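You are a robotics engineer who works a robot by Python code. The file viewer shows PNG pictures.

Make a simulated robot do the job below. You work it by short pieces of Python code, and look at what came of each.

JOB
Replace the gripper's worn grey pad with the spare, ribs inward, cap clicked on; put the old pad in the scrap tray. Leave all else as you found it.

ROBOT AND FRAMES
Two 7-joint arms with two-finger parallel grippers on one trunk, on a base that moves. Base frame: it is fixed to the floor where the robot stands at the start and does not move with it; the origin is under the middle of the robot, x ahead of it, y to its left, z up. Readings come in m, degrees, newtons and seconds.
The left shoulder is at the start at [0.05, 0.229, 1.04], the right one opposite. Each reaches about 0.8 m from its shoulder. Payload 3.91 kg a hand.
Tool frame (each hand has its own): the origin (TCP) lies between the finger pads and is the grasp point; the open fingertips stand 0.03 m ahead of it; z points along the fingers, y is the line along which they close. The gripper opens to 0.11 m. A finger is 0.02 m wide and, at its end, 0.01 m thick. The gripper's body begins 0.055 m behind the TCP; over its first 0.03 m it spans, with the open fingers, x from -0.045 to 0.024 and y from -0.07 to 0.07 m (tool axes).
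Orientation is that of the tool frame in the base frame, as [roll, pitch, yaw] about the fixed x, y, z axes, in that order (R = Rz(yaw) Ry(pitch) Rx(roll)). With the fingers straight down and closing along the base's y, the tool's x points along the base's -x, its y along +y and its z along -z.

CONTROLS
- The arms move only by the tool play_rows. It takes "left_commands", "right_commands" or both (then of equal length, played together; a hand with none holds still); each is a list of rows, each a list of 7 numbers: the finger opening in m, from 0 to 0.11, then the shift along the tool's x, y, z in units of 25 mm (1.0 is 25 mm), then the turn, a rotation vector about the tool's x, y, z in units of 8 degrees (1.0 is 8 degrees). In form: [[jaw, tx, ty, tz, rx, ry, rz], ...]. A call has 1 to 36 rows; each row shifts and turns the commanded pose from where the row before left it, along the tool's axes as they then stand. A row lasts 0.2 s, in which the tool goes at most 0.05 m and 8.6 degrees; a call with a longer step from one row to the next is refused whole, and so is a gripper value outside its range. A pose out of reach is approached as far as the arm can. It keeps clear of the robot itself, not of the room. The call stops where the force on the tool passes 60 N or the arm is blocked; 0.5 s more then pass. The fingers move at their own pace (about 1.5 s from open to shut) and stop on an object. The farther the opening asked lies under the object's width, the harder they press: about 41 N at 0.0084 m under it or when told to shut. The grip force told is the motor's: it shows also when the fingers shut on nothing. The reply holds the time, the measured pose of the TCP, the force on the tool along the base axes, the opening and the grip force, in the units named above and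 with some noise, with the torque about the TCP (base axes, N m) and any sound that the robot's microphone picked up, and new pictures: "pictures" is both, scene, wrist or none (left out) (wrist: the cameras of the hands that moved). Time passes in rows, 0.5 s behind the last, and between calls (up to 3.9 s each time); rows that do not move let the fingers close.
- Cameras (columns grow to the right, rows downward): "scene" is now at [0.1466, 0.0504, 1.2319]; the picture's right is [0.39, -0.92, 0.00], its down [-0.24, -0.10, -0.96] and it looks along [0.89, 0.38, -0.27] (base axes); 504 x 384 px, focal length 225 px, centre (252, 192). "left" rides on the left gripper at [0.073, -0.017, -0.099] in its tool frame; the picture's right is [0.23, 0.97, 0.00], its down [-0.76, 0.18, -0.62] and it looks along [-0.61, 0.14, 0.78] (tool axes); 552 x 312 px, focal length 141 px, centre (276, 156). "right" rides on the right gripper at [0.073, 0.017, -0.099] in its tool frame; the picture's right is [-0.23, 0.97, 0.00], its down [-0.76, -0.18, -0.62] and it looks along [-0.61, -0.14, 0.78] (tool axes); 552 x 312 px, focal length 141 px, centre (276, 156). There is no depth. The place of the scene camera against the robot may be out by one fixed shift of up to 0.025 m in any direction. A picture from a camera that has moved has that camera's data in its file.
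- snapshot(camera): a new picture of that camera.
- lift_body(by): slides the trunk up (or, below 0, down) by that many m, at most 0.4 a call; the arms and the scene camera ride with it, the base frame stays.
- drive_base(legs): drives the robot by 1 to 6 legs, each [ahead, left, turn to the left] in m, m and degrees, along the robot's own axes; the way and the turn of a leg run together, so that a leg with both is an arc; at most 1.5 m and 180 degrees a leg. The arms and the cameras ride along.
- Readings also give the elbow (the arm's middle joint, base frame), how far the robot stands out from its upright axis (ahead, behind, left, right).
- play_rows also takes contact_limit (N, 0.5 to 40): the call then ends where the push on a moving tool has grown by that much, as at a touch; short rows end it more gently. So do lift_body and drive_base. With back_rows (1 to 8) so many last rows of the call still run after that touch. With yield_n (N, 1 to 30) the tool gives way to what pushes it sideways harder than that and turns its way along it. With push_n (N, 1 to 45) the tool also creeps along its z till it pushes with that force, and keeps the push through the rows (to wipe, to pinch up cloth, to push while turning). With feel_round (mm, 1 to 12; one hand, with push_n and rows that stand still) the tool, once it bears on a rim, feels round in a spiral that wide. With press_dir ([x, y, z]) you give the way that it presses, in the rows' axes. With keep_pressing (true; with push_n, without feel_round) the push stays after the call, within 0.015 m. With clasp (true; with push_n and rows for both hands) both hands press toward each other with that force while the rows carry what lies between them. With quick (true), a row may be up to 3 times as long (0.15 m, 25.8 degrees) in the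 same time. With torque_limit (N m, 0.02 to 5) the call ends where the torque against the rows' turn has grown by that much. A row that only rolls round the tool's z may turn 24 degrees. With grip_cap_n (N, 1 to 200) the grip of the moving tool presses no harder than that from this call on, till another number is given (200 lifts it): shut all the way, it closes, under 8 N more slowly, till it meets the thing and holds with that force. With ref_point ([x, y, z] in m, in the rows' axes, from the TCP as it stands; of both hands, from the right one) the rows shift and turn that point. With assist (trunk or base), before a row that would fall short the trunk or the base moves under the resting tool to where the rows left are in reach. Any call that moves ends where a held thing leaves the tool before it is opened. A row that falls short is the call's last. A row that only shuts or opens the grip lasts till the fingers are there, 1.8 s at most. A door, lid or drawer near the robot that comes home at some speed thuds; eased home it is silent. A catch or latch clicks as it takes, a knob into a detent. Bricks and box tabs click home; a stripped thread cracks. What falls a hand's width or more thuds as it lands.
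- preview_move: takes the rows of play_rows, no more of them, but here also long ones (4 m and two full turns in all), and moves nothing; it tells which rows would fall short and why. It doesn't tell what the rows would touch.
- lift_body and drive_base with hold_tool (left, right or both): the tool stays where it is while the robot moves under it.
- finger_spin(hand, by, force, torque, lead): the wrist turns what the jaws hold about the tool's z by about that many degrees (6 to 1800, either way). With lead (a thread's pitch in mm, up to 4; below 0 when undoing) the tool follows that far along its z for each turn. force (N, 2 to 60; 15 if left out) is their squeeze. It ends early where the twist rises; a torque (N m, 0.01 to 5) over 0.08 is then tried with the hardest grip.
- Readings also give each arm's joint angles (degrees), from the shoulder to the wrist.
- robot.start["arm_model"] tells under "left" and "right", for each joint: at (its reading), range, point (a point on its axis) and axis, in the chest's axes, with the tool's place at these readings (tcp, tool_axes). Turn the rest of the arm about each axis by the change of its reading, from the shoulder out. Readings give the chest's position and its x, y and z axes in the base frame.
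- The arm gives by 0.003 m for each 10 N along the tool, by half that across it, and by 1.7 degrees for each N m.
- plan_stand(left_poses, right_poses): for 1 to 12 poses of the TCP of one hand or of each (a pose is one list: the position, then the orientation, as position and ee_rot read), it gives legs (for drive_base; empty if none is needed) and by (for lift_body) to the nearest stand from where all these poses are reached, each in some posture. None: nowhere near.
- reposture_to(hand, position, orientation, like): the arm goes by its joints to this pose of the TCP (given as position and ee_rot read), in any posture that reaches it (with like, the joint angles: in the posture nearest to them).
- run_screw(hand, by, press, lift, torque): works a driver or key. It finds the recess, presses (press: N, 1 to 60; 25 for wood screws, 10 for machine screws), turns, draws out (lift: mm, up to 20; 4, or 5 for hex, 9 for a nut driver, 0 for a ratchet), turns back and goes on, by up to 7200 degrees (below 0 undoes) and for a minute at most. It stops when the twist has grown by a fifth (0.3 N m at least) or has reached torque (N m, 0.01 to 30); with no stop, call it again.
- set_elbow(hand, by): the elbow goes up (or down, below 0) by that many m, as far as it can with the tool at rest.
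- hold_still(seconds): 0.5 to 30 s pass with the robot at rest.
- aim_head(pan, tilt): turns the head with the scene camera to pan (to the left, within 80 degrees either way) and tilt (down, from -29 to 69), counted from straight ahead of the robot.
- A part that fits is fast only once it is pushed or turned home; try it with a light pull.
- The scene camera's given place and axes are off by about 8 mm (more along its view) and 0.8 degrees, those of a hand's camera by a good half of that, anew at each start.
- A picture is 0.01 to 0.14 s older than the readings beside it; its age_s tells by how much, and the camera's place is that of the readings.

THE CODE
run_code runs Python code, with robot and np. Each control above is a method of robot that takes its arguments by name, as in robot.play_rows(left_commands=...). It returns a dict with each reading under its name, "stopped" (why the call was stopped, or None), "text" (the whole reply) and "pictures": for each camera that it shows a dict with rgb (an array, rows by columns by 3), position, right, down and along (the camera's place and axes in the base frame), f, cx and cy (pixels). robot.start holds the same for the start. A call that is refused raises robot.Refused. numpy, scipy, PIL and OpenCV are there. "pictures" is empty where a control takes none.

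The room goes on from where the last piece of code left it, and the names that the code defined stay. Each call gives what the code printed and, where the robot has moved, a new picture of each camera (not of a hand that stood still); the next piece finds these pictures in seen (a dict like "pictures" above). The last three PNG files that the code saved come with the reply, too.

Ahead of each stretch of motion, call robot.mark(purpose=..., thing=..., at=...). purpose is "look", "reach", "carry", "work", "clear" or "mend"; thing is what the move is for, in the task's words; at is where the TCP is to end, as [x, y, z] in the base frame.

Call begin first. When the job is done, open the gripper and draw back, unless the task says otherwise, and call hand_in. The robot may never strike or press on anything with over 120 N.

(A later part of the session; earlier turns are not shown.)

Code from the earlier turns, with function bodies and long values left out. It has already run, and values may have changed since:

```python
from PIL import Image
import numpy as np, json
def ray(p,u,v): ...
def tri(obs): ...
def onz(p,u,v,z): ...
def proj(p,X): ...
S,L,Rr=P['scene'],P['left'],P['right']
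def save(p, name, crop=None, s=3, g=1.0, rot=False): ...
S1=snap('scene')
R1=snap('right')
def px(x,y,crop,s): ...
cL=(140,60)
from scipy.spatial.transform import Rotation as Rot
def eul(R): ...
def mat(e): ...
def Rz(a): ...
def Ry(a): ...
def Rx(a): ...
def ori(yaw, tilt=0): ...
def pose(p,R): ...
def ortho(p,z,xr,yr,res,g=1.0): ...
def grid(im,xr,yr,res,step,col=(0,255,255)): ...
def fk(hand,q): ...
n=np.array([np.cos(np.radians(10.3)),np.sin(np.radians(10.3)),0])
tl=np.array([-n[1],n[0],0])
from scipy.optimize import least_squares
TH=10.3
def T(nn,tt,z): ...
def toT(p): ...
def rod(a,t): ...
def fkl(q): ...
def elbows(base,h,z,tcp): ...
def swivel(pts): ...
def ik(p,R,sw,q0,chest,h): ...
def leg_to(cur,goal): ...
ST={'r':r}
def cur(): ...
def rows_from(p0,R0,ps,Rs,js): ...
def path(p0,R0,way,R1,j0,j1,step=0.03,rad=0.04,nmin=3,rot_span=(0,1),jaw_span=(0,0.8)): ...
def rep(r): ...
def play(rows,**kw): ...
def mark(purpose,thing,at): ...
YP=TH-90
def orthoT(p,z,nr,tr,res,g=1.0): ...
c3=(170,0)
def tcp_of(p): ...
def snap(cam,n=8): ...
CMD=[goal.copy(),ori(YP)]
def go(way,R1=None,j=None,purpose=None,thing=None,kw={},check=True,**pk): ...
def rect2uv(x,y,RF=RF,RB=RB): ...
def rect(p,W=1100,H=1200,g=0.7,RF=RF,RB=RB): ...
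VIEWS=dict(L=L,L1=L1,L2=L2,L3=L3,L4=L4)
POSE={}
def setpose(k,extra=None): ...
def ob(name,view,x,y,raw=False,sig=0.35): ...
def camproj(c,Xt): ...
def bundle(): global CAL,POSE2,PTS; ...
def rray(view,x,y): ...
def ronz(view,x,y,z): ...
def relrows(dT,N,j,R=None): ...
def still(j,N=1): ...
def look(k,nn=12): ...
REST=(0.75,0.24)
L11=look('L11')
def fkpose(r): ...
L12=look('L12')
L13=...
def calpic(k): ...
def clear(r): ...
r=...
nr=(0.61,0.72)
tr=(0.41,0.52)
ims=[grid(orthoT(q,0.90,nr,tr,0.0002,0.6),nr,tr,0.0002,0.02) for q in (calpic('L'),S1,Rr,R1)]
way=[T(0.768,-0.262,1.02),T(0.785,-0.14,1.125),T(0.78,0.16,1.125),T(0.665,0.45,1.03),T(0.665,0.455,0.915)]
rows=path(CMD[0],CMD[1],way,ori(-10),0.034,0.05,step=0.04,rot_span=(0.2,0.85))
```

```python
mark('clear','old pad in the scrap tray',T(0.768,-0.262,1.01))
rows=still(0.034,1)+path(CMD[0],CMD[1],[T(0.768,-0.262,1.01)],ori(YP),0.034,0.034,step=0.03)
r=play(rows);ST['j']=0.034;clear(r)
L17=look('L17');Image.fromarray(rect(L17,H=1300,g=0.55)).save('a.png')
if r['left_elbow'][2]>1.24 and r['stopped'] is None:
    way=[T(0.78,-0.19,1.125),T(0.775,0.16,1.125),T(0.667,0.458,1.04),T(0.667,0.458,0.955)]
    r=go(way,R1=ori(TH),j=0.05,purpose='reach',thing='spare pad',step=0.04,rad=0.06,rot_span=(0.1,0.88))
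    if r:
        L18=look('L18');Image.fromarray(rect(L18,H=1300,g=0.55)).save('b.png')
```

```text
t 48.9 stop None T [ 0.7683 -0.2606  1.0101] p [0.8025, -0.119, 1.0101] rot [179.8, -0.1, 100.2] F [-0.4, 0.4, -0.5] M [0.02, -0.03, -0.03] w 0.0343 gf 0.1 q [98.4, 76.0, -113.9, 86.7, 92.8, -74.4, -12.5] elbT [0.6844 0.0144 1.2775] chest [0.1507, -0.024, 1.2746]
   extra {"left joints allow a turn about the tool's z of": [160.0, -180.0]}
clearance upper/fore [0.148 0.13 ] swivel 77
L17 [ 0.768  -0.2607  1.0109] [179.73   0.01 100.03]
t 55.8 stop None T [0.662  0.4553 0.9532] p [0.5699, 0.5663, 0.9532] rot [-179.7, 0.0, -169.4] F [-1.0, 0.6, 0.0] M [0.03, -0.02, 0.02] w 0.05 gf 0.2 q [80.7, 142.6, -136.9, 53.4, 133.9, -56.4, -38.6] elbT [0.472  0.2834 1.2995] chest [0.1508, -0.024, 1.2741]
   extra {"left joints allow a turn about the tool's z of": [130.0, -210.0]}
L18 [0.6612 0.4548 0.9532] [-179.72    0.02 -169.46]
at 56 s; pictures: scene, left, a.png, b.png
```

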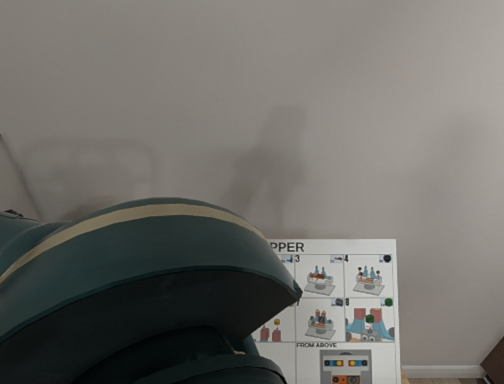

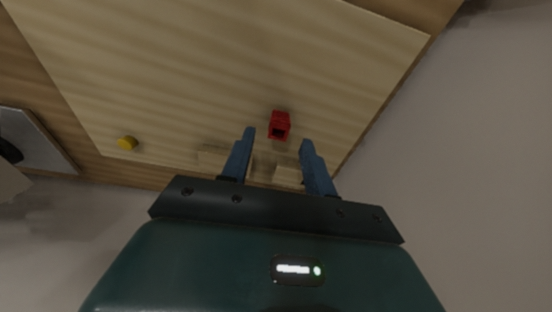

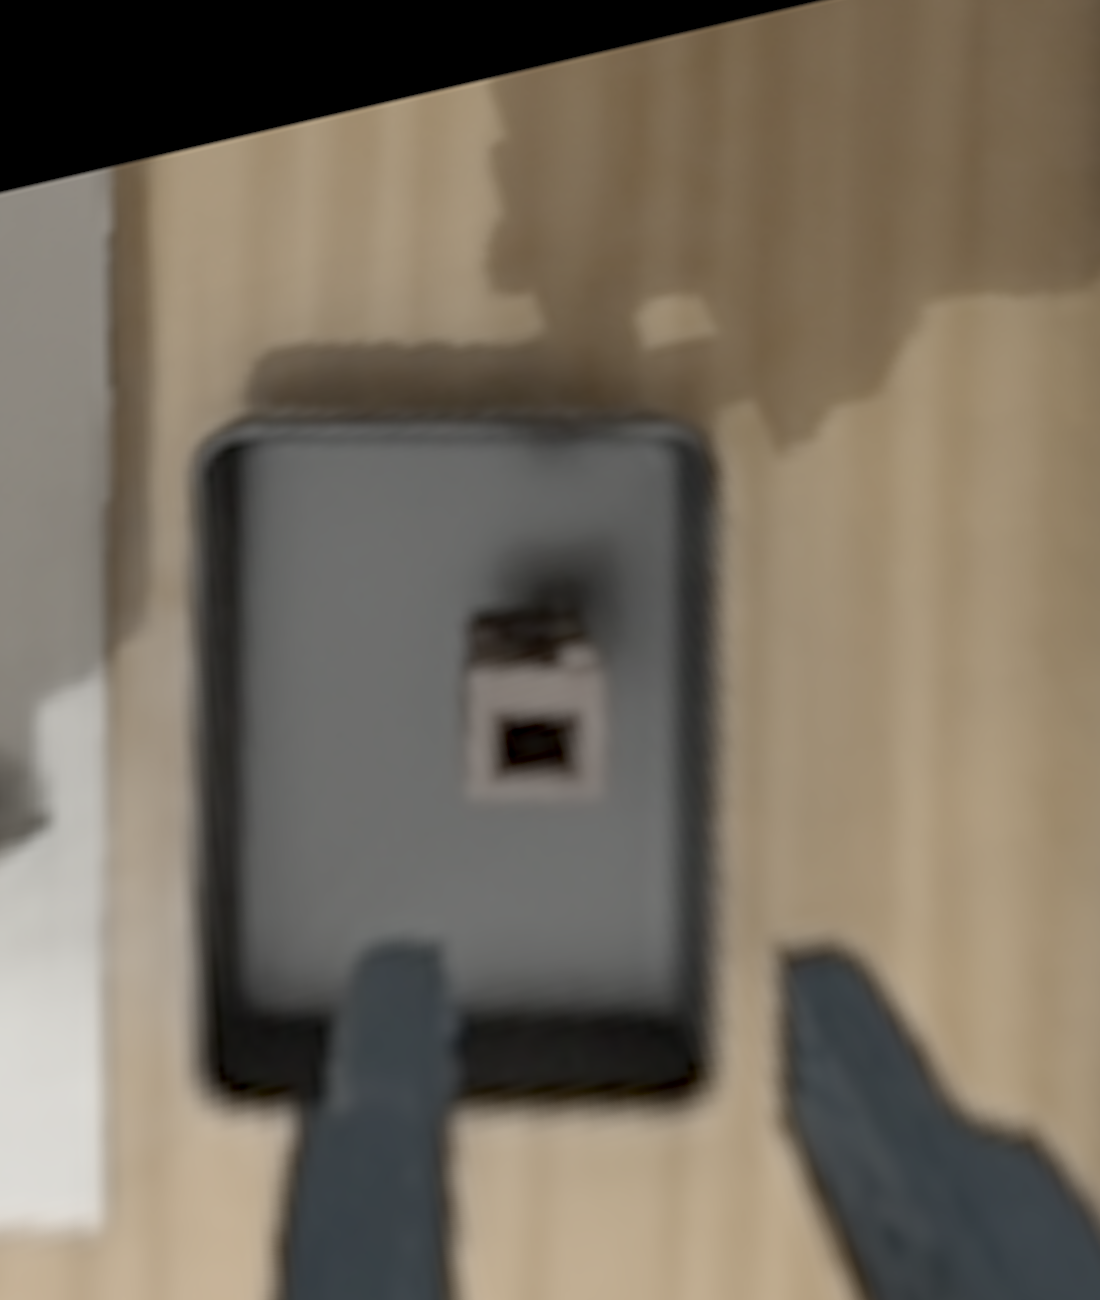

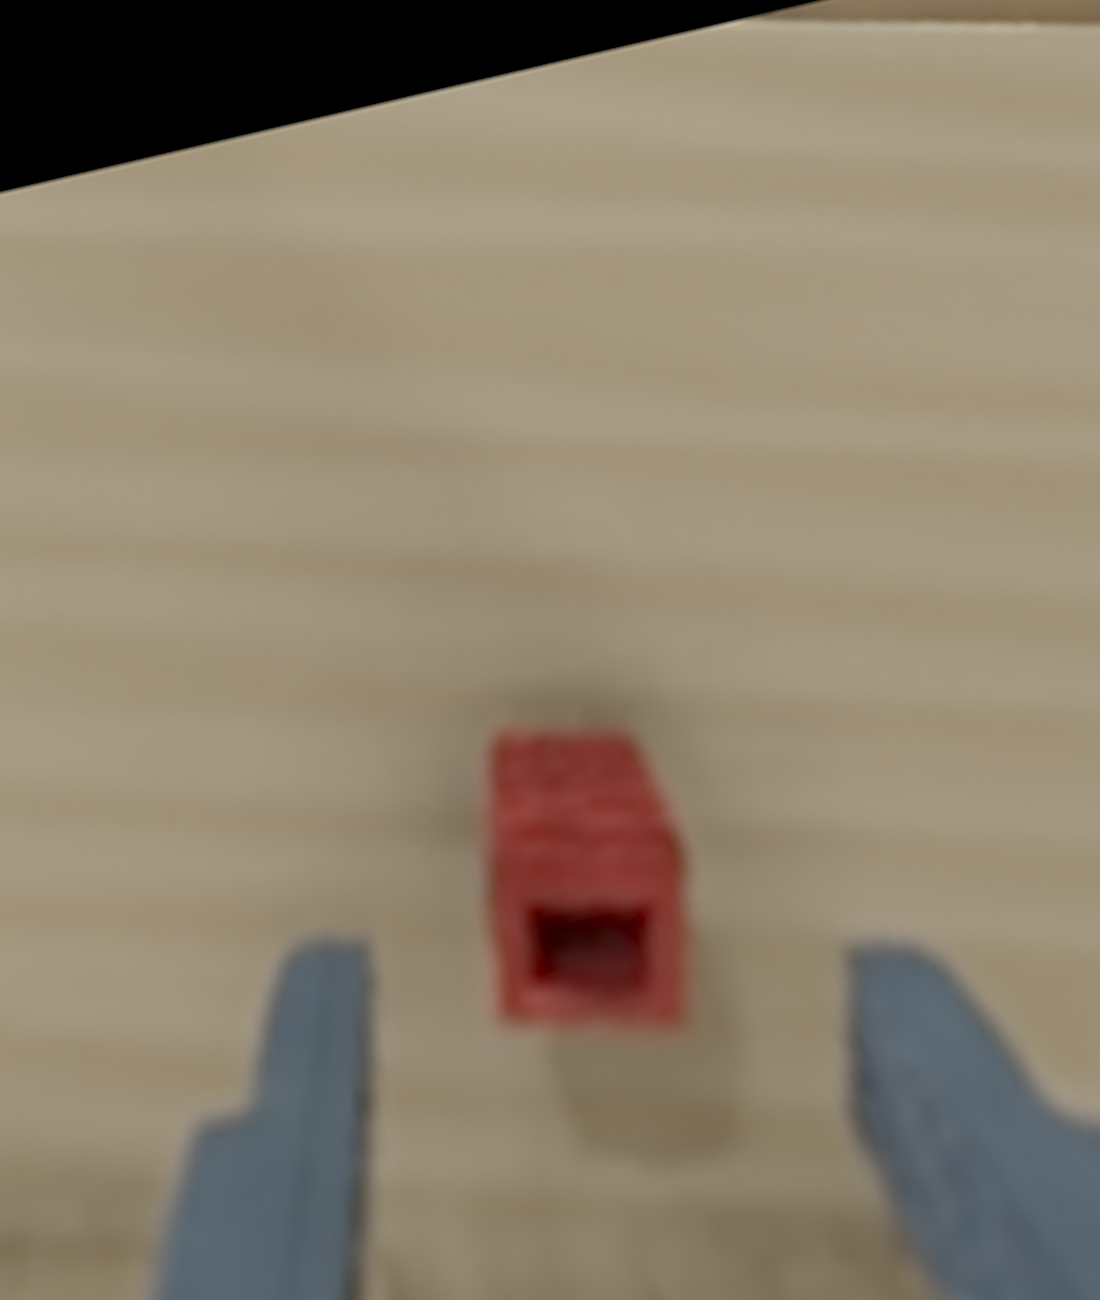

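```python
for nm,xy in dict(hole=(590,950),holeNL=(529,904),holeNR=(651,904),holeFL=(531,996),farL=(500,1024),farR=(686,1024),nearR=(684,830)).items(): print(nm,toT(ronz('L18',*xy,0.900)))
print('bottom',toT(ronz('L18',492,731,0.868)),toT(ronz('L18',634,731,0.868)))
def tonz(x,y,z):
    o,d=rray(None,x,y);return o+d*(z-o[2])/d[2]
print('old hole in tool',tonz(550,1083,0.0145),tonz(716,1195,0.0145))
print('old in tray',[toT(ronz('L17',*xy,0.8946)) for xy in [(498,716),(578,780),(467,800),(606,800),(467,668)]], toT(POSE['L16'][0]))
hc=ronz('L18',590,950,0.900);goal=hc+np.array([0,0,0.0145])-0.0005*n
r=go([goal],R1=ori(TH),j=0.038,step=0.015)
L19=look('L19');print(toT(goal))
Image.fromarray(np.hstack([rect(q,H=1400,g=0.55)[700:,300:900] for q in (L13,L19)])).save('a.png')
```

```text
hole [0.6652 0.4559 0.9   ]
holeNL [0.6594 0.4481 0.9   ]
holeNR [0.6592 0.4637 0.9   ]
holeFL [0.6712 0.4484 0.9   ]
farL [0.6748 0.4445 0.9   ]
farR [0.6745 0.4682 0.9   ]
nearR [0.6497 0.4678 0.9   ]
bottom [0.6488 0.4449 0.868 ] [0.6486 0.4668 0.868 ]
old hole in tool [ 0.0043 -0.0078  0.0145] [-0.0063  0.0081  0.0145]
old in tray [array([ 0.762 , -0.2566,  0.8946]), array([ 0.7765, -0.2683,  0.8946]), array([ 0.7564, -0.2718,  0.8946]), array([ 0.7815, -0.2719,  0.8946]), array([ 0.7564, -0.2479,  0.8946])] [ 0.768  -0.2619  0.9091]
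t 57.4 stop None T [0.6647 0.4573 0.9142] p [0.5722, 0.5688, 0.9142] rot [179.7, -0.1, -169.5] F [0.0, -0.4, -0.8] M [-0.01, 0.0, -0.01] w 0.0379 gf 0.0 q [89.6, 141.2, -139.7, 47.0, 128.9, -56.2, -38.5] elbT [0.4767 0.2835 1.257 ] chest [0.1506, -0.024, 1.2743]
   extra {"left joints allow a turn about the tool's z of": [130.0, -210.0]}
L19 [0.6646 0.4571 0.9148] [ 179.72   -0.19 -169.54]
[0.6647 0.4559 0.9145]
at 57 s; pictures: scene, left, a.png
```

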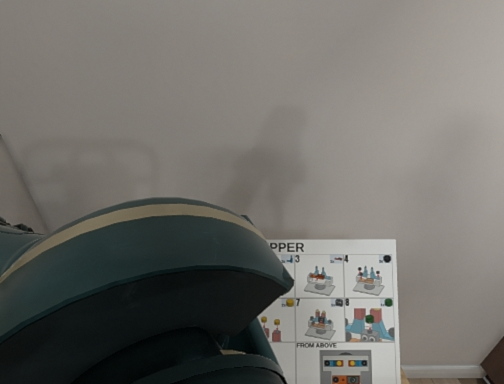

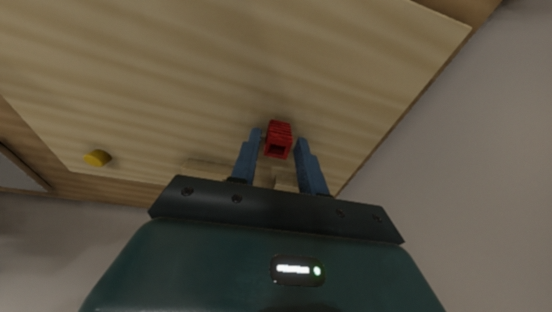

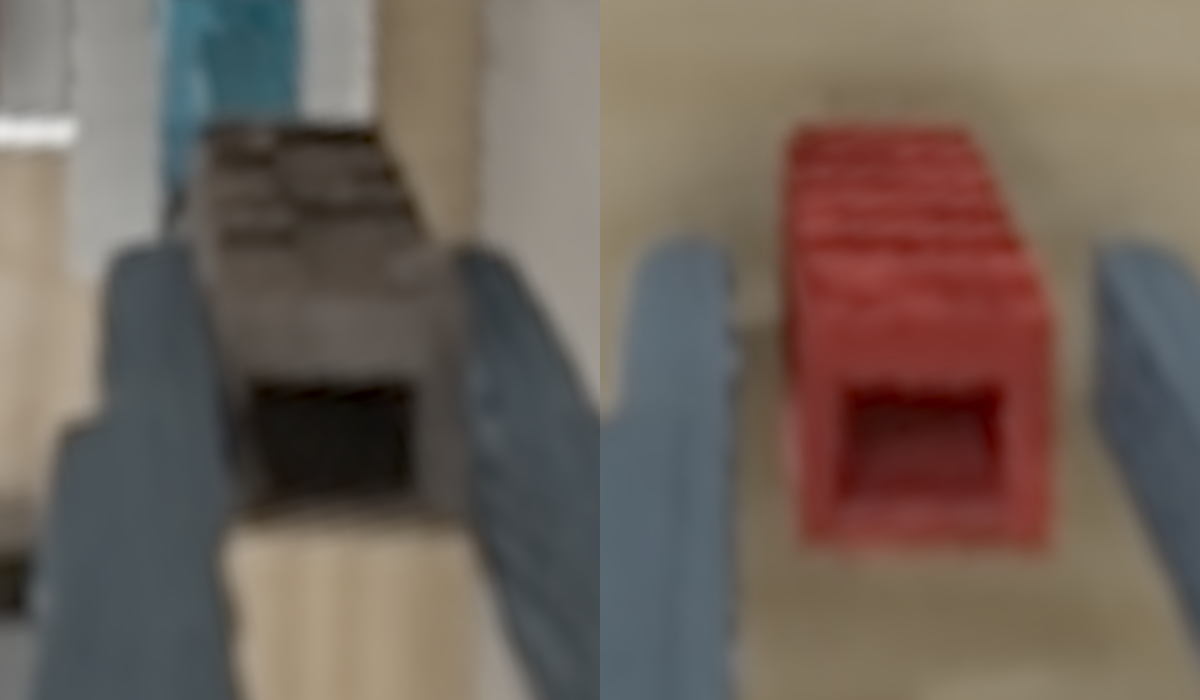

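```python
r=play(relrows((0.0008,-0.0012,0),1,0.03)+still(0.0,3));ST['j']=0.0
L20=look('L20')
if 0.02<r['left_width']<0.027:
    way=[T(0.6655,0.456,1.03),T(0.79,0.20,1.135),T(0.8132,-0.015,1.14),T(0.8132,-0.015,1.1036)]
    r=go(way,R1=ori(YP),purpose='carry',thing='spare pad to the bare finger post',step=0.035,rad=0.05,rot_span=(0.08,0.8))
    L21=look('L21')
    Image.fromarray(np.hstack([rect(q,H=1400,g=0.55)[700:,300:900] for q in (L13,L20,L21)])).save('a.png')
    Image.fromarray(np.hstack([rect(q,H=1300,g=0.55)[:,:850] for q in (L13,L21)])).save('b.png')
```

```text
t 58.7 stop None T [0.6663 0.4562 0.9149] p [0.574, 0.568, 0.9149] rot [179.7, -0.1, -169.6] F [0.9, 0.1, 0.2] M [0.0, 0.01, 0.01] w 0.0232 gf 31.7 q [89.4, 141.1, -139.6, 47.4, 128.8, -56.1, -38.1] elbT [0.4752 0.2821 1.2615] chest [0.1507, -0.024, 1.2743]
   extra {'left_mean force': [0.12, -0.21, -0.04], 'right_mean force': [-0.03, 0.03, -0.36], "left joints allow a turn about the tool's z of": [130.0, -210.0]}
L20 [0.666  0.4562 0.9153] [ 179.83   -0.24 -169.5 ]
t 63.3 stop None T [ 0.8132 -0.0157  1.1027] p [0.8029, 0.13, 1.1027] rot [-179.8, 0.3, 100.1] F [0.0, -0.4, -0.4] M [-0.02, -0.03, 0.03] w 0.0232 gf 31.7 q [31.5, 122.9, -61.1, 95.9, 118.0, -65.1, -47.9] elbT [0.6004 0.1592 1.4083] chest [0.1508, -0.024, 1.2742]
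   extra {"left joints allow a turn about the tool's z of": [130.0, -250.0]}
L21 [ 0.8136 -0.0158  1.1026] [-179.88    0.21   99.97]
at 63 s; pictures: scene, left, a.png, b.png
```

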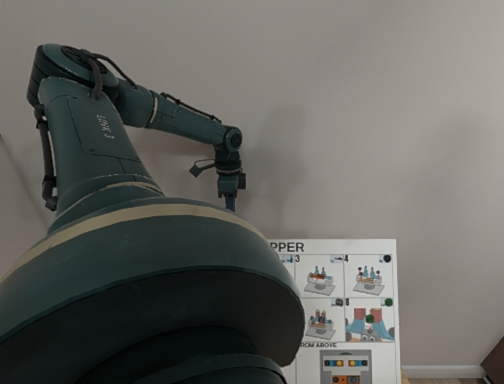

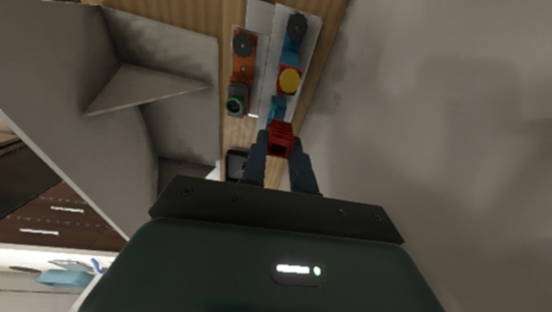

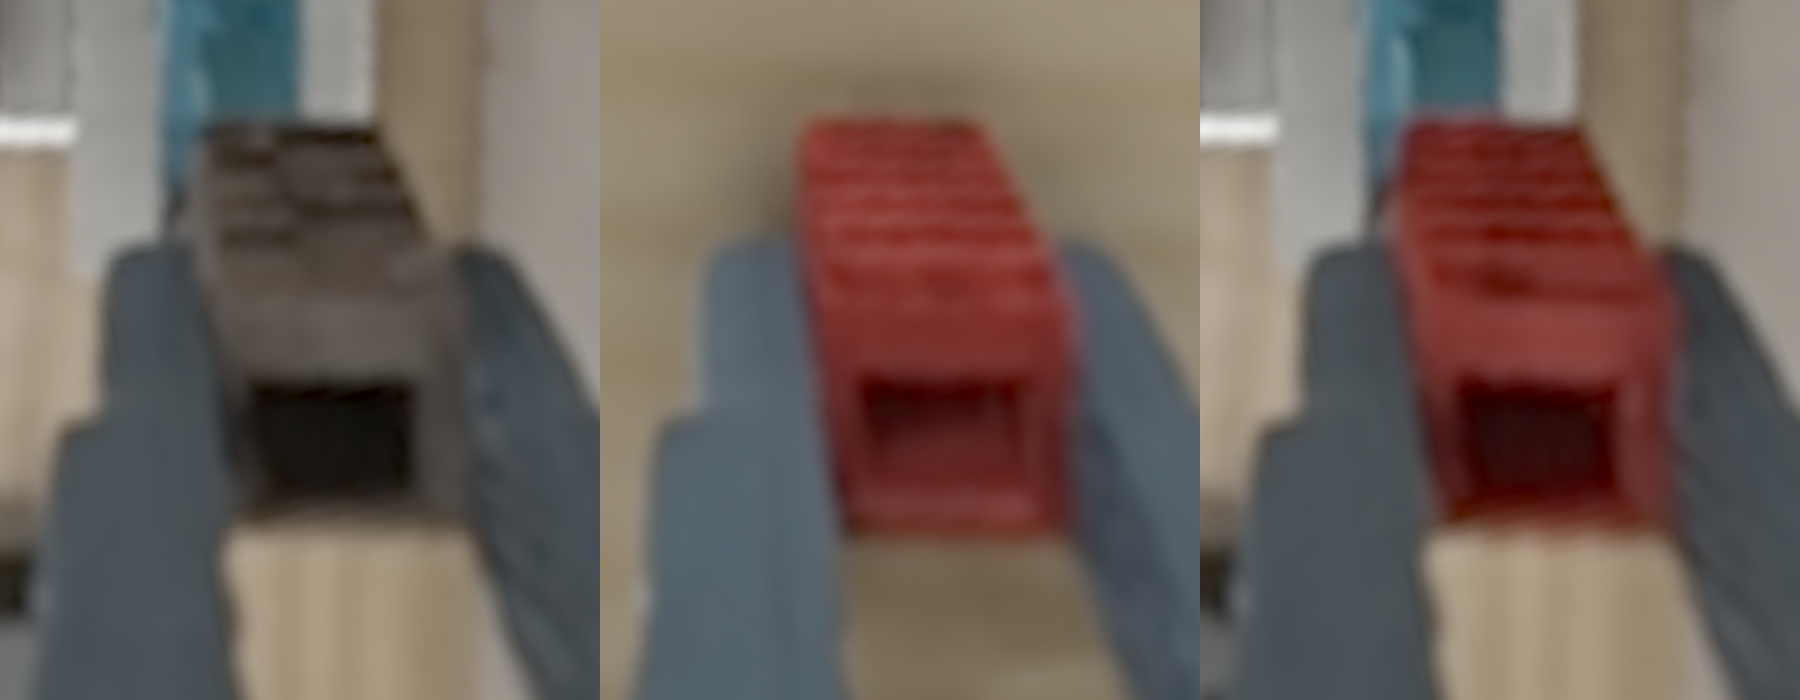

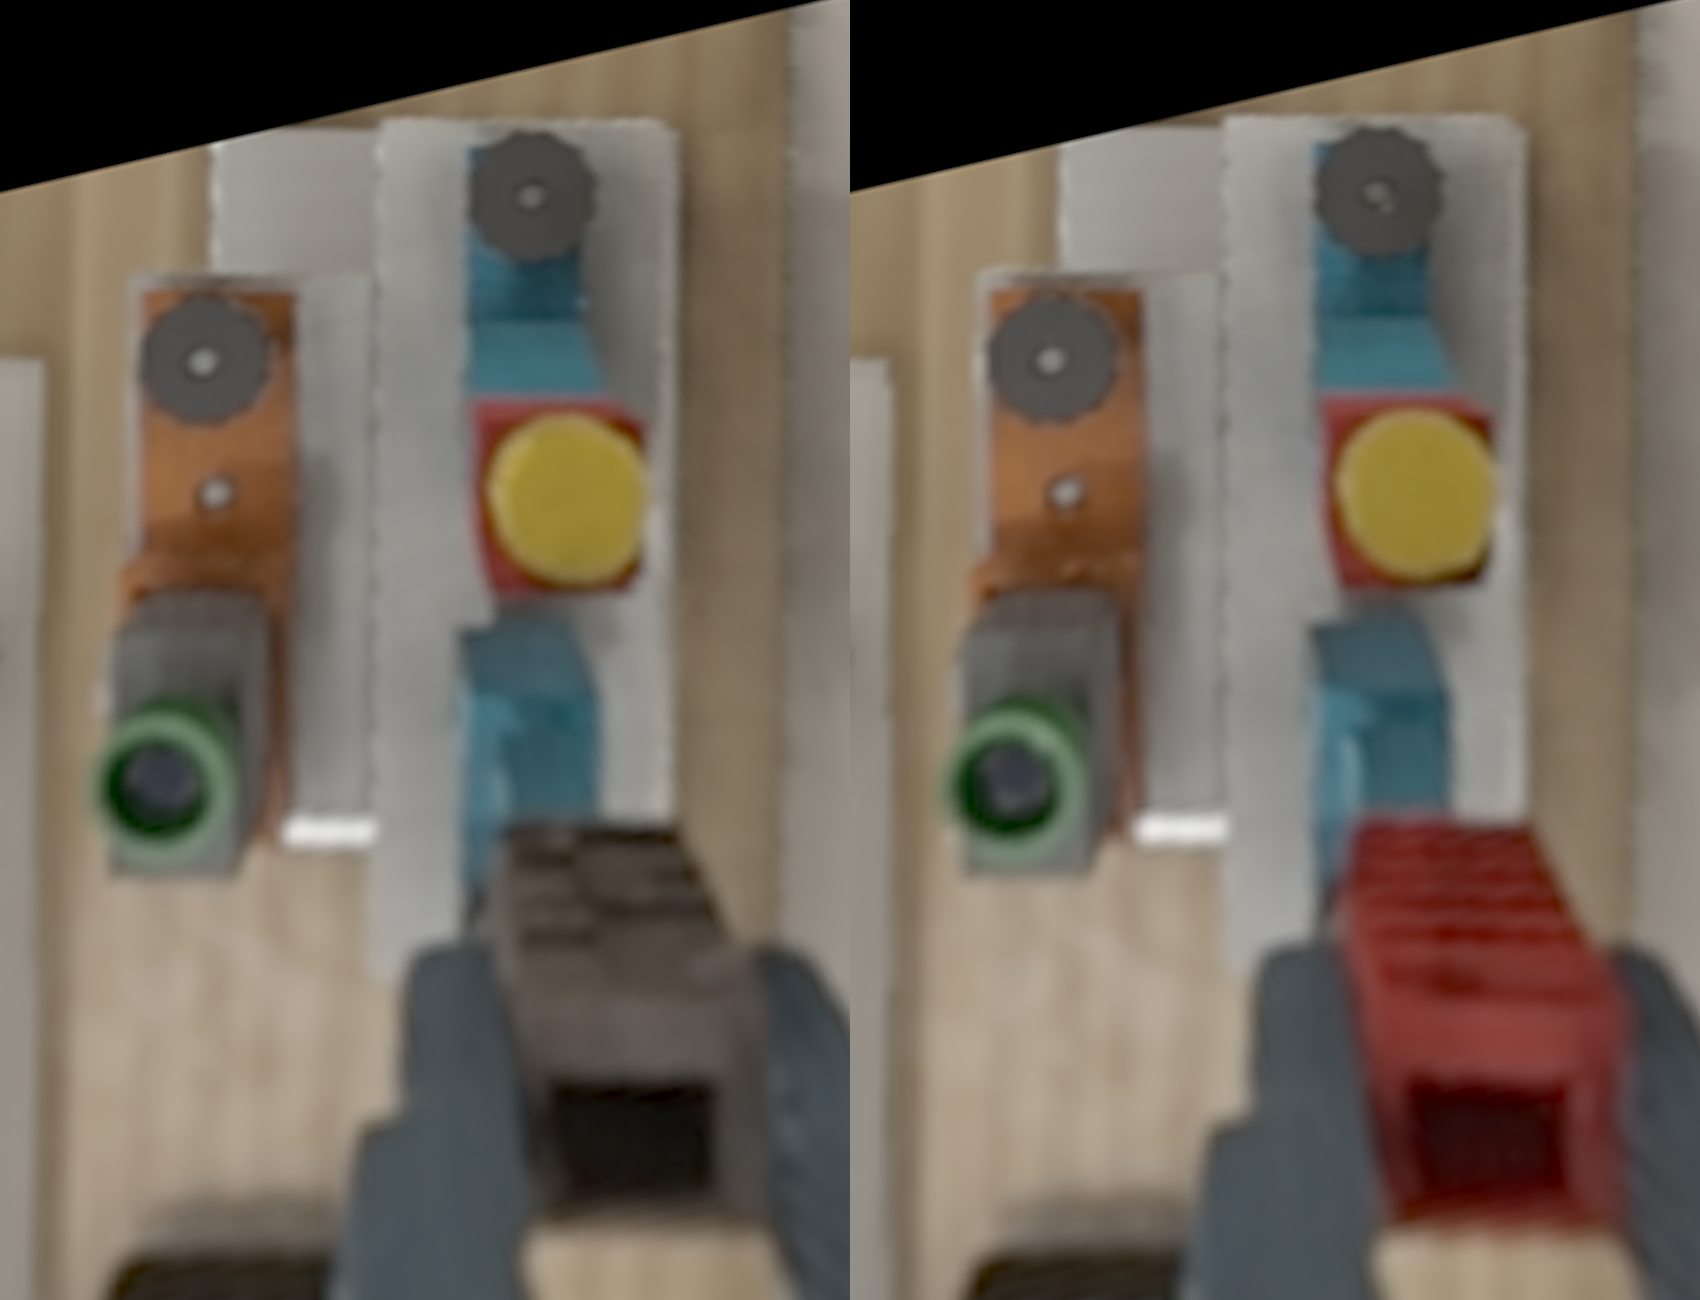

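```python
mark('work','slide the spare pad onto the post',T(0.8134,-0.015,1.046))
rows=relrows((-0.0001,0.0006,-0.010),2,0)+relrows((0,0,-0.016),8,0)+relrows((0,0,-0.024),6,0)+relrows((0,0,-0.010),5,0)
rows[0][6]=-0.4/8
r=play(rows,contact_limit=6)
L22=look('L22')
Image.fromarray(np.hstack([rect(q,H=1400,g=0.55)[300:,300:900] for q in (L12,L22)])).save('a.png')
```

```text
t 66.2 stop stopped in row 12 (left hand): the force on the tool changed by as much as was asked; the commanded pose now lies on the row's line, as far along as the tool got T [ 0.8137 -0.0143  1.0791] p [0.8031, 0.1314, 1.0791] rot [-179.9, 0.3, 100.6] F [-0.8, 0.0, 1.1] M [-0.01, -0.01, 0.03] w 0.0232 gf 31.9 q [31.4, 120.9, -63.7, 95.8, 116.7, -62.1, -47.0] elbT [0.6031 0.1557 1.4004] chest [0.1503, -0.0241, 1.2741]
   extra {"left joints allow a turn about the tool's z of": [130.0, -250.0], 'stopped in row 12 (left hand)': "the force on the tool changed by as much as was asked; the commanded pose now lies on the row's line, as far along as the tool got"}
L22 [ 0.8137 -0.0144  1.0796] [-179.76    0.21  100.51]
at 66 s; pictures: scene, left, a.png
```

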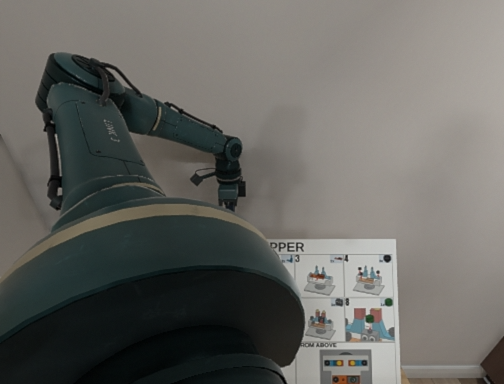

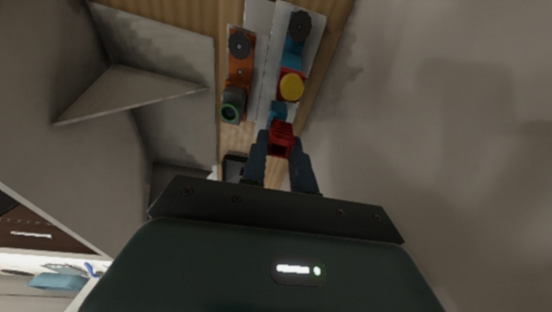

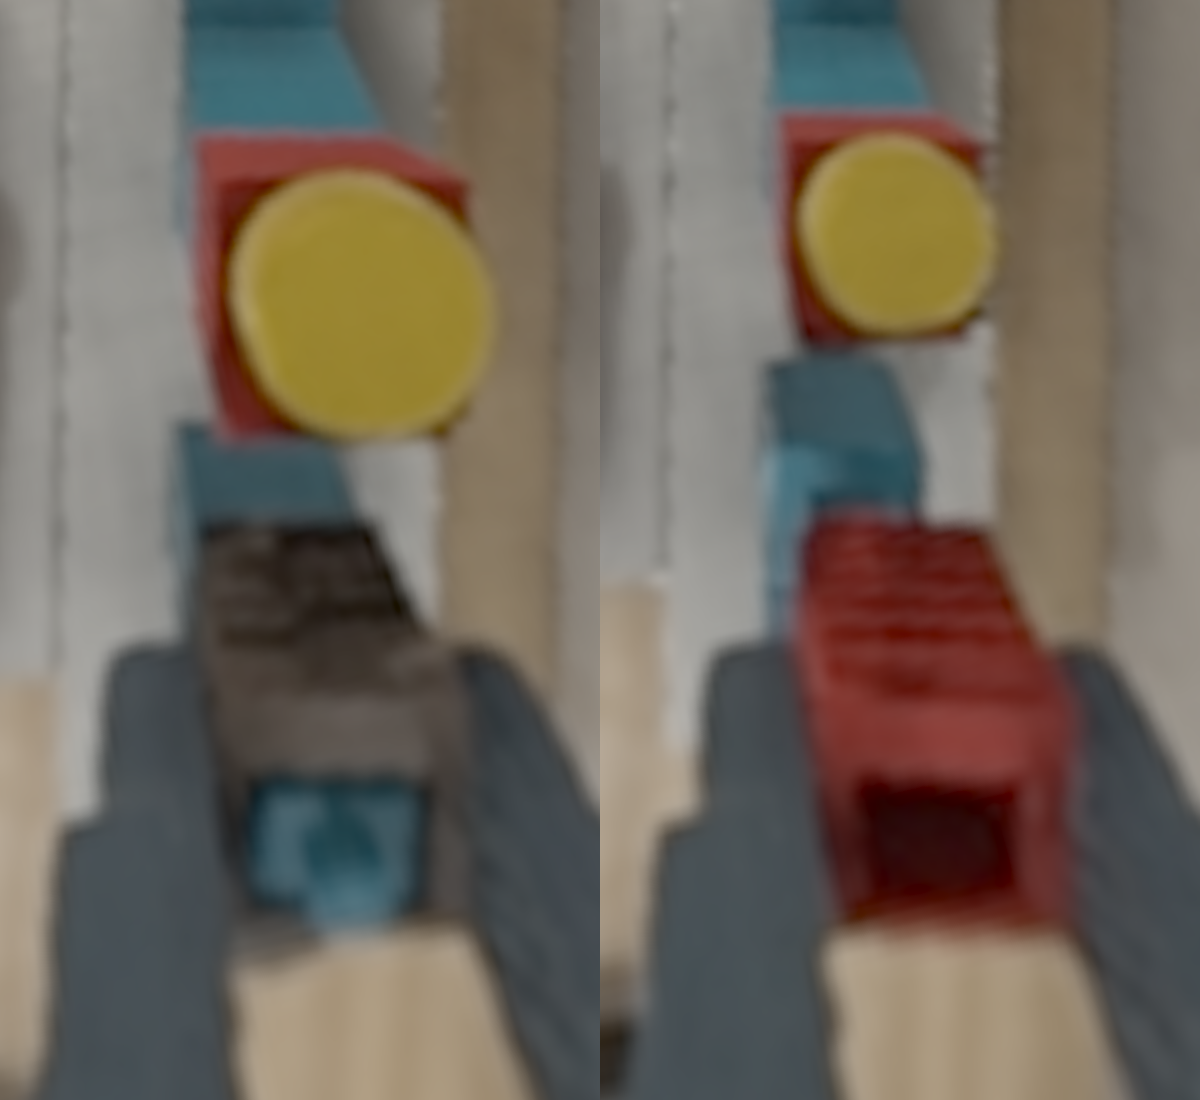

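```python
def lum(p): return (np.asarray(p['rgb'])@np.array([0.299,0.587,0.114])).astype(np.float32)
def patchpts(nm,rad,st=0.0005):
    g=np.arange(-rad,rad+1e-9,st);A,B=np.meshgrid(g,g);m=A*A+B*B<=rad*rad
    return PTS[nm]+A[m][:,None]*n+B[m][:,None]*tl
PATCH={'nutO':patchpts('nutO',0.0155),'nutL':patchpts('nutL',0.0155),'capL':patchpts('capL',0.0115,0.0004),'green':patchpts('green',0.012),'pin':patchpts('pin',0.006)}
def samp(k,p,R,X):
    uv=camproj(CAL,(X-p)@R).astype(np.float32)
    from scipy.ndimage import map_coordinates
    v=map_coordinates(lum(VIEWS[k]),[uv[:,1],uv[:,0]],order=1);return (v-v.mean())/v.std()
def locate(k,ref='L11'):
    pr,Rr_=POSE2[ref];p,R=POSE[k];sh={}
    for nm,X in PATCH.items():
        t0=samp(ref,pr,Rr_,X)
        s=least_squares(lambda d:samp(k,p,R,X+(d[0]*n+d[1]*tl)/1000)-t0,[0.01,0.01],diff_step=None,jac=lambda d:np.stack([(samp(k,p,R,X+((d[0]+0.2*(i==0))*n+(d[1]+0.2*(i==1))*tl)/1000)-samp(k,p,R,X+((d[0]-0.2*(i==0))*n+(d[1]-0.2*(i==1))*tl)/1000))/0.4 for i in (0,1)],1))
        sh[nm]=camproj(CAL,R.T@(PTS[nm]+(s.x[0]*n+s.x[1]*tl)/1000-p))
    def f(x):
        R2=Rot.from_rotvec(x[3:]).as_matrix()@R
        return np.r_[np.ravel([(camproj(CAL,R2.T@(PTS[nm]-p-x[:3]))-uv)/0.15 for nm,uv in sh.items()]),x[:3]/[0.0007,0.0007,0.0004],x[3:]/np.radians(0.1)]
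    s=least_squares(f,np.zeros(6),x_scale=0.001);P2=(p+s.x[:3],Rot.from_rotvec(s.x[3:]).as_matrix()@R)
    print(k,'read',toT(p),'vis',toT(P2[0]),eul(P2[1]).round(2),'tip49',toT(P2[0]+0.049*P2[1][:,2]),'rms',np.sqrt(np.mean(s.fun**2)).round(2));return P2
VP={k:locate(k) for k in ('L5','L6','L7','L12','L13','L21','L22')}
def gray(q): return dict(rgb=np.repeat(lum(q)[...,None],3,2)*1.6)
Image.fromarray(np.hstack([rect(gray(q),H=1400,g=0.7)[650:,350:850] for q in (L12,L13,L21,L22)])).save('a.png')
```

```text
L5 read [ 0.813  -0.0159  1.066 ] vis [ 0.8134 -0.0164  1.0664] [-179.93    0.02  100.09] tip49 [ 0.8133 -0.0164  1.0174] rms 0.72
L6 read [ 0.8125 -0.0149  1.0659] vis [ 0.8127 -0.0153  1.0662] [-179.82   -0.01  100.1 ] tip49 [ 0.8125 -0.0153  1.0172] rms 0.95
L7 read [ 0.8125 -0.0151  1.0796] vis [ 0.8121 -0.015   1.0793] [-179.91    0.09  100.05] tip49 [ 0.812  -0.0151  1.0303] rms 0.61
L12 read [ 0.8134 -0.0149  1.046 ] vis [ 0.813  -0.0151  1.0457] [-179.94   -0.04  100.5 ] tip49 [ 0.813  -0.0151  0.9967] rms 0.93
L13 read [ 0.8142 -0.0152  1.1036] vis [ 0.814  -0.0149  1.1032] [-179.93    0.01  100.66] tip49 [ 0.814  -0.0149  1.0542] rms 0.89
L21 read [ 0.8136 -0.0158  1.1026] vis [ 0.8138 -0.0155  1.1028] [-179.81    0.11  100.06] tip49 [ 0.8137 -0.0156  1.0538] rms 0.88
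L22 read [ 0.8137 -0.0144  1.0796] vis [ 0.8137 -0.0146  1.0793] [-179.8     0.1   100.53] tip49 [ 0.8136 -0.0147  1.0303] rms 0.67
at 66 s; pictures: a.png
```

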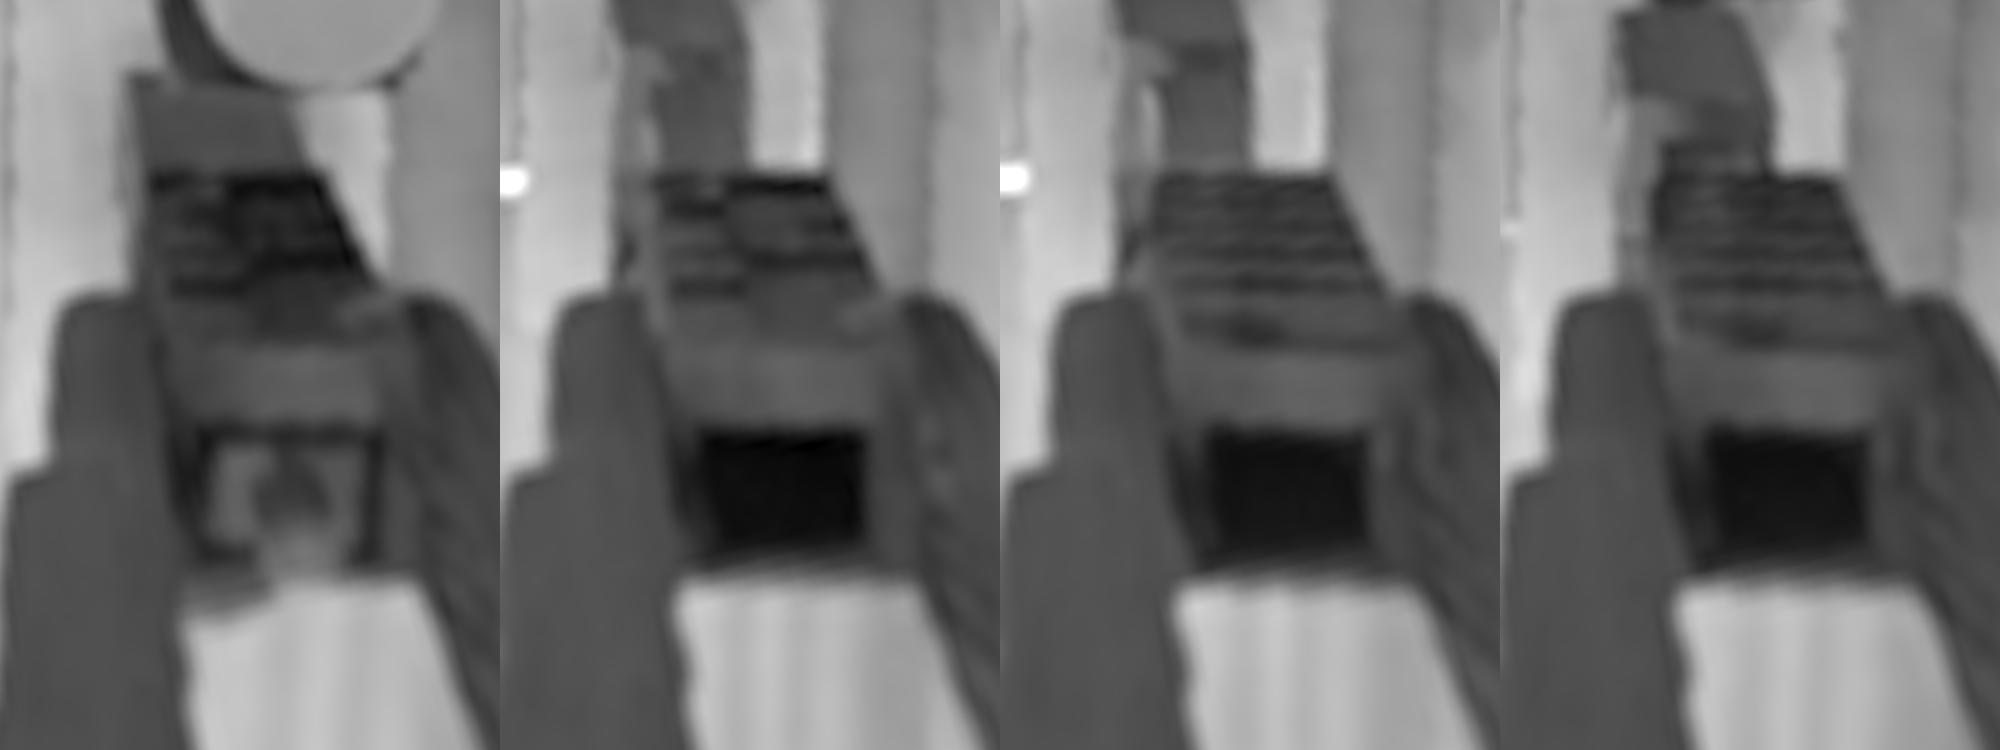

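```python
rows=relrows((-0.001,-0.0005,0.0),2,0)+relrows((0,0,-0.006),4,0)+relrows((0,0,-0.021),6,0)+relrows((0,0,-0.010),5,0)
r=play(rows,contact_limit=8)
L23=look('L23');VP['L23']=locate('L23')
Image.fromarray(np.hstack([rect(q,H=1400,g=0.55)[300:,300:900] for q in (L12,L23)])).save('a.png')
```

```text
t 69.9 stop None T [ 0.813  -0.0153  1.0437] p [0.8026, 0.1303, 1.0437] rot [-180.0, 0.3, 100.6] F [-0.4, -0.8, 4.1] M [0.0, -0.01, 0.04] w 0.0232 gf 31.6 q [30.7, 117.8, -66.9, 95.7, 114.6, -57.4, -45.7] elbT [0.6148 0.1509 1.3861] chest [0.1501, -0.0241, 1.2743]
   extra {"left joints allow a turn about the tool's z of": [130.0, -250.0]}
L23 [ 0.8125 -0.0147  1.0436] [-179.99    0.12  100.5 ]
L23 read [ 0.8125 -0.0147  1.0436] vis [ 0.8128 -0.0154  1.0444] [180.    -0.13 100.67] tip49 [ 0.8128 -0.0153  0.9954] rms 1.61
at 70 s; pictures: scene, left, a.png
```

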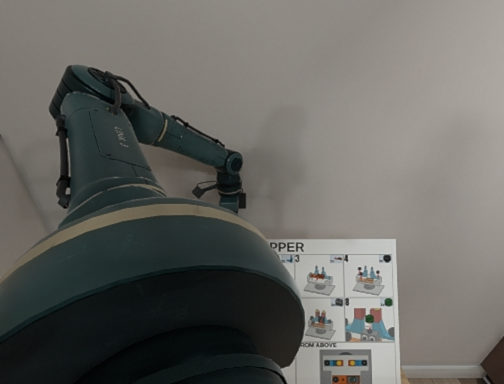

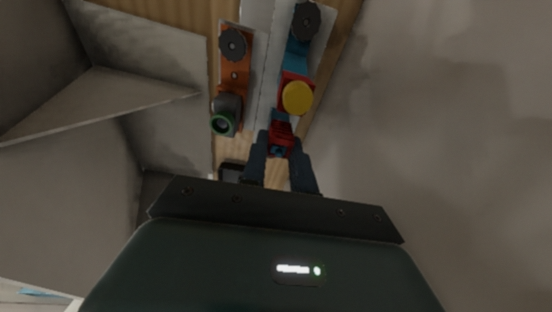

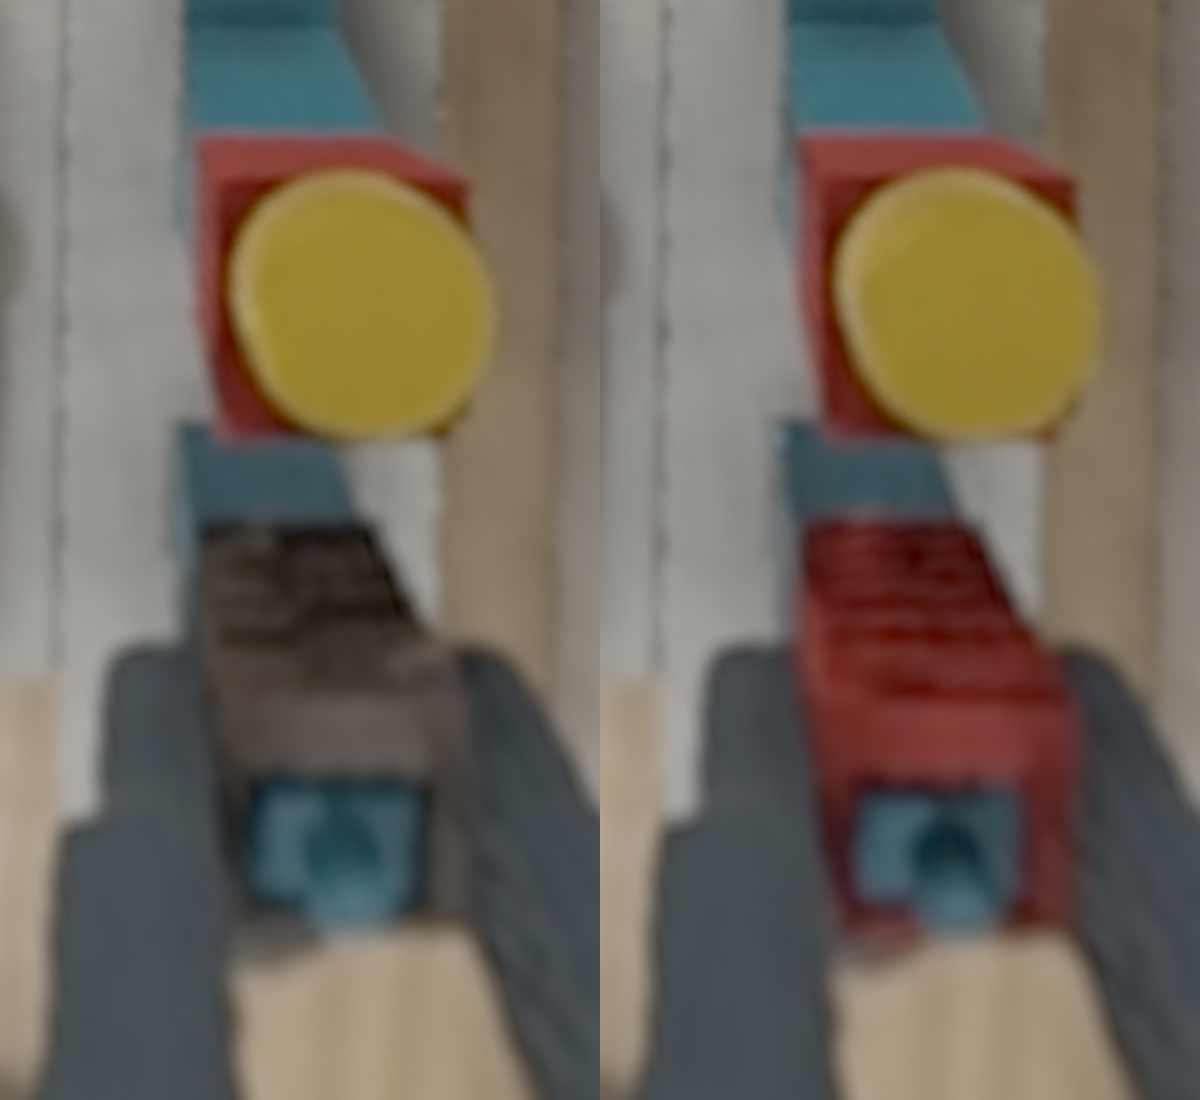

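```python
mark('clear','spare pad on the post',T(0.8128,-0.015,1.085))
r=play(still(0.042,1)+relrows((0,0,0.041),4,0.042));ST['j']=0.042
L24=look('L24');VP['L24']=locate('L24')
r=go([T(0.8125,-0.015,1.115),T(0.77,0.20,1.10),T(*REST,1.0),T(0.7497,0.24,0.925)],R1=ori(YP),purpose='reach',thing='cap on the mat',step=0.035,rad=0.035)
L25=look('L25')
Image.fromarray(np.hstack([rect(q,H=1200,g=0.55)[300:,300:900] for q in (L11,L24)])).save('a.png')
Image.fromarray(rect(L25,H=1300,g=0.6)).save('b.png')
```

```text
t 72.0 stop None T [ 0.8124 -0.0145  1.0828] p [0.8019, 0.131, 1.0828] rot [-180.0, 0.3, 100.6] F [1.3, 1.7, -0.2] M [0.01, -0.02, -0.03] w 0.0426 gf 0.0 q [32.0, 121.4, -63.5, 96.3, 116.4, -62.6, -46.5] elbT [0.6035 0.1566 1.4026] chest [0.1508, -0.024, 1.2742]
   extra {"left joints allow a turn about the tool's z of": [130.0, -250.0]}
L24 [ 0.813  -0.0146  1.083 ] [179.98   0.16 100.58]
L24 read [ 0.813  -0.0146  1.083 ] vis [ 0.8126 -0.0147  1.083 ] [179.94   0.12 100.63] tip49 [ 0.8127 -0.0148  1.034 ] rms 0.47
t 75.2 stop None T [0.7496 0.2389 0.9259] p [0.6948, 0.3691, 0.9259] rot [179.9, -0.1, 100.6] F [0.9, 0.5, -0.1] M [0.0, -0.03, 0.0] w 0.0426 gf 0.2 q [68.3, 129.7, -124.4, 85.5, 115.8, -42.3, -82.2] elbT [0.5396 0.2501 1.3335] chest [0.1505, -0.024, 1.2739]
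   extra {"left joints allow a turn about the tool's z of": [90.0, -280.0]}
L25 [0.7495 0.2389 0.9266] [179.85  -0.12 100.55]
at 75 s; pictures: scene, left, a.png, b.png
```

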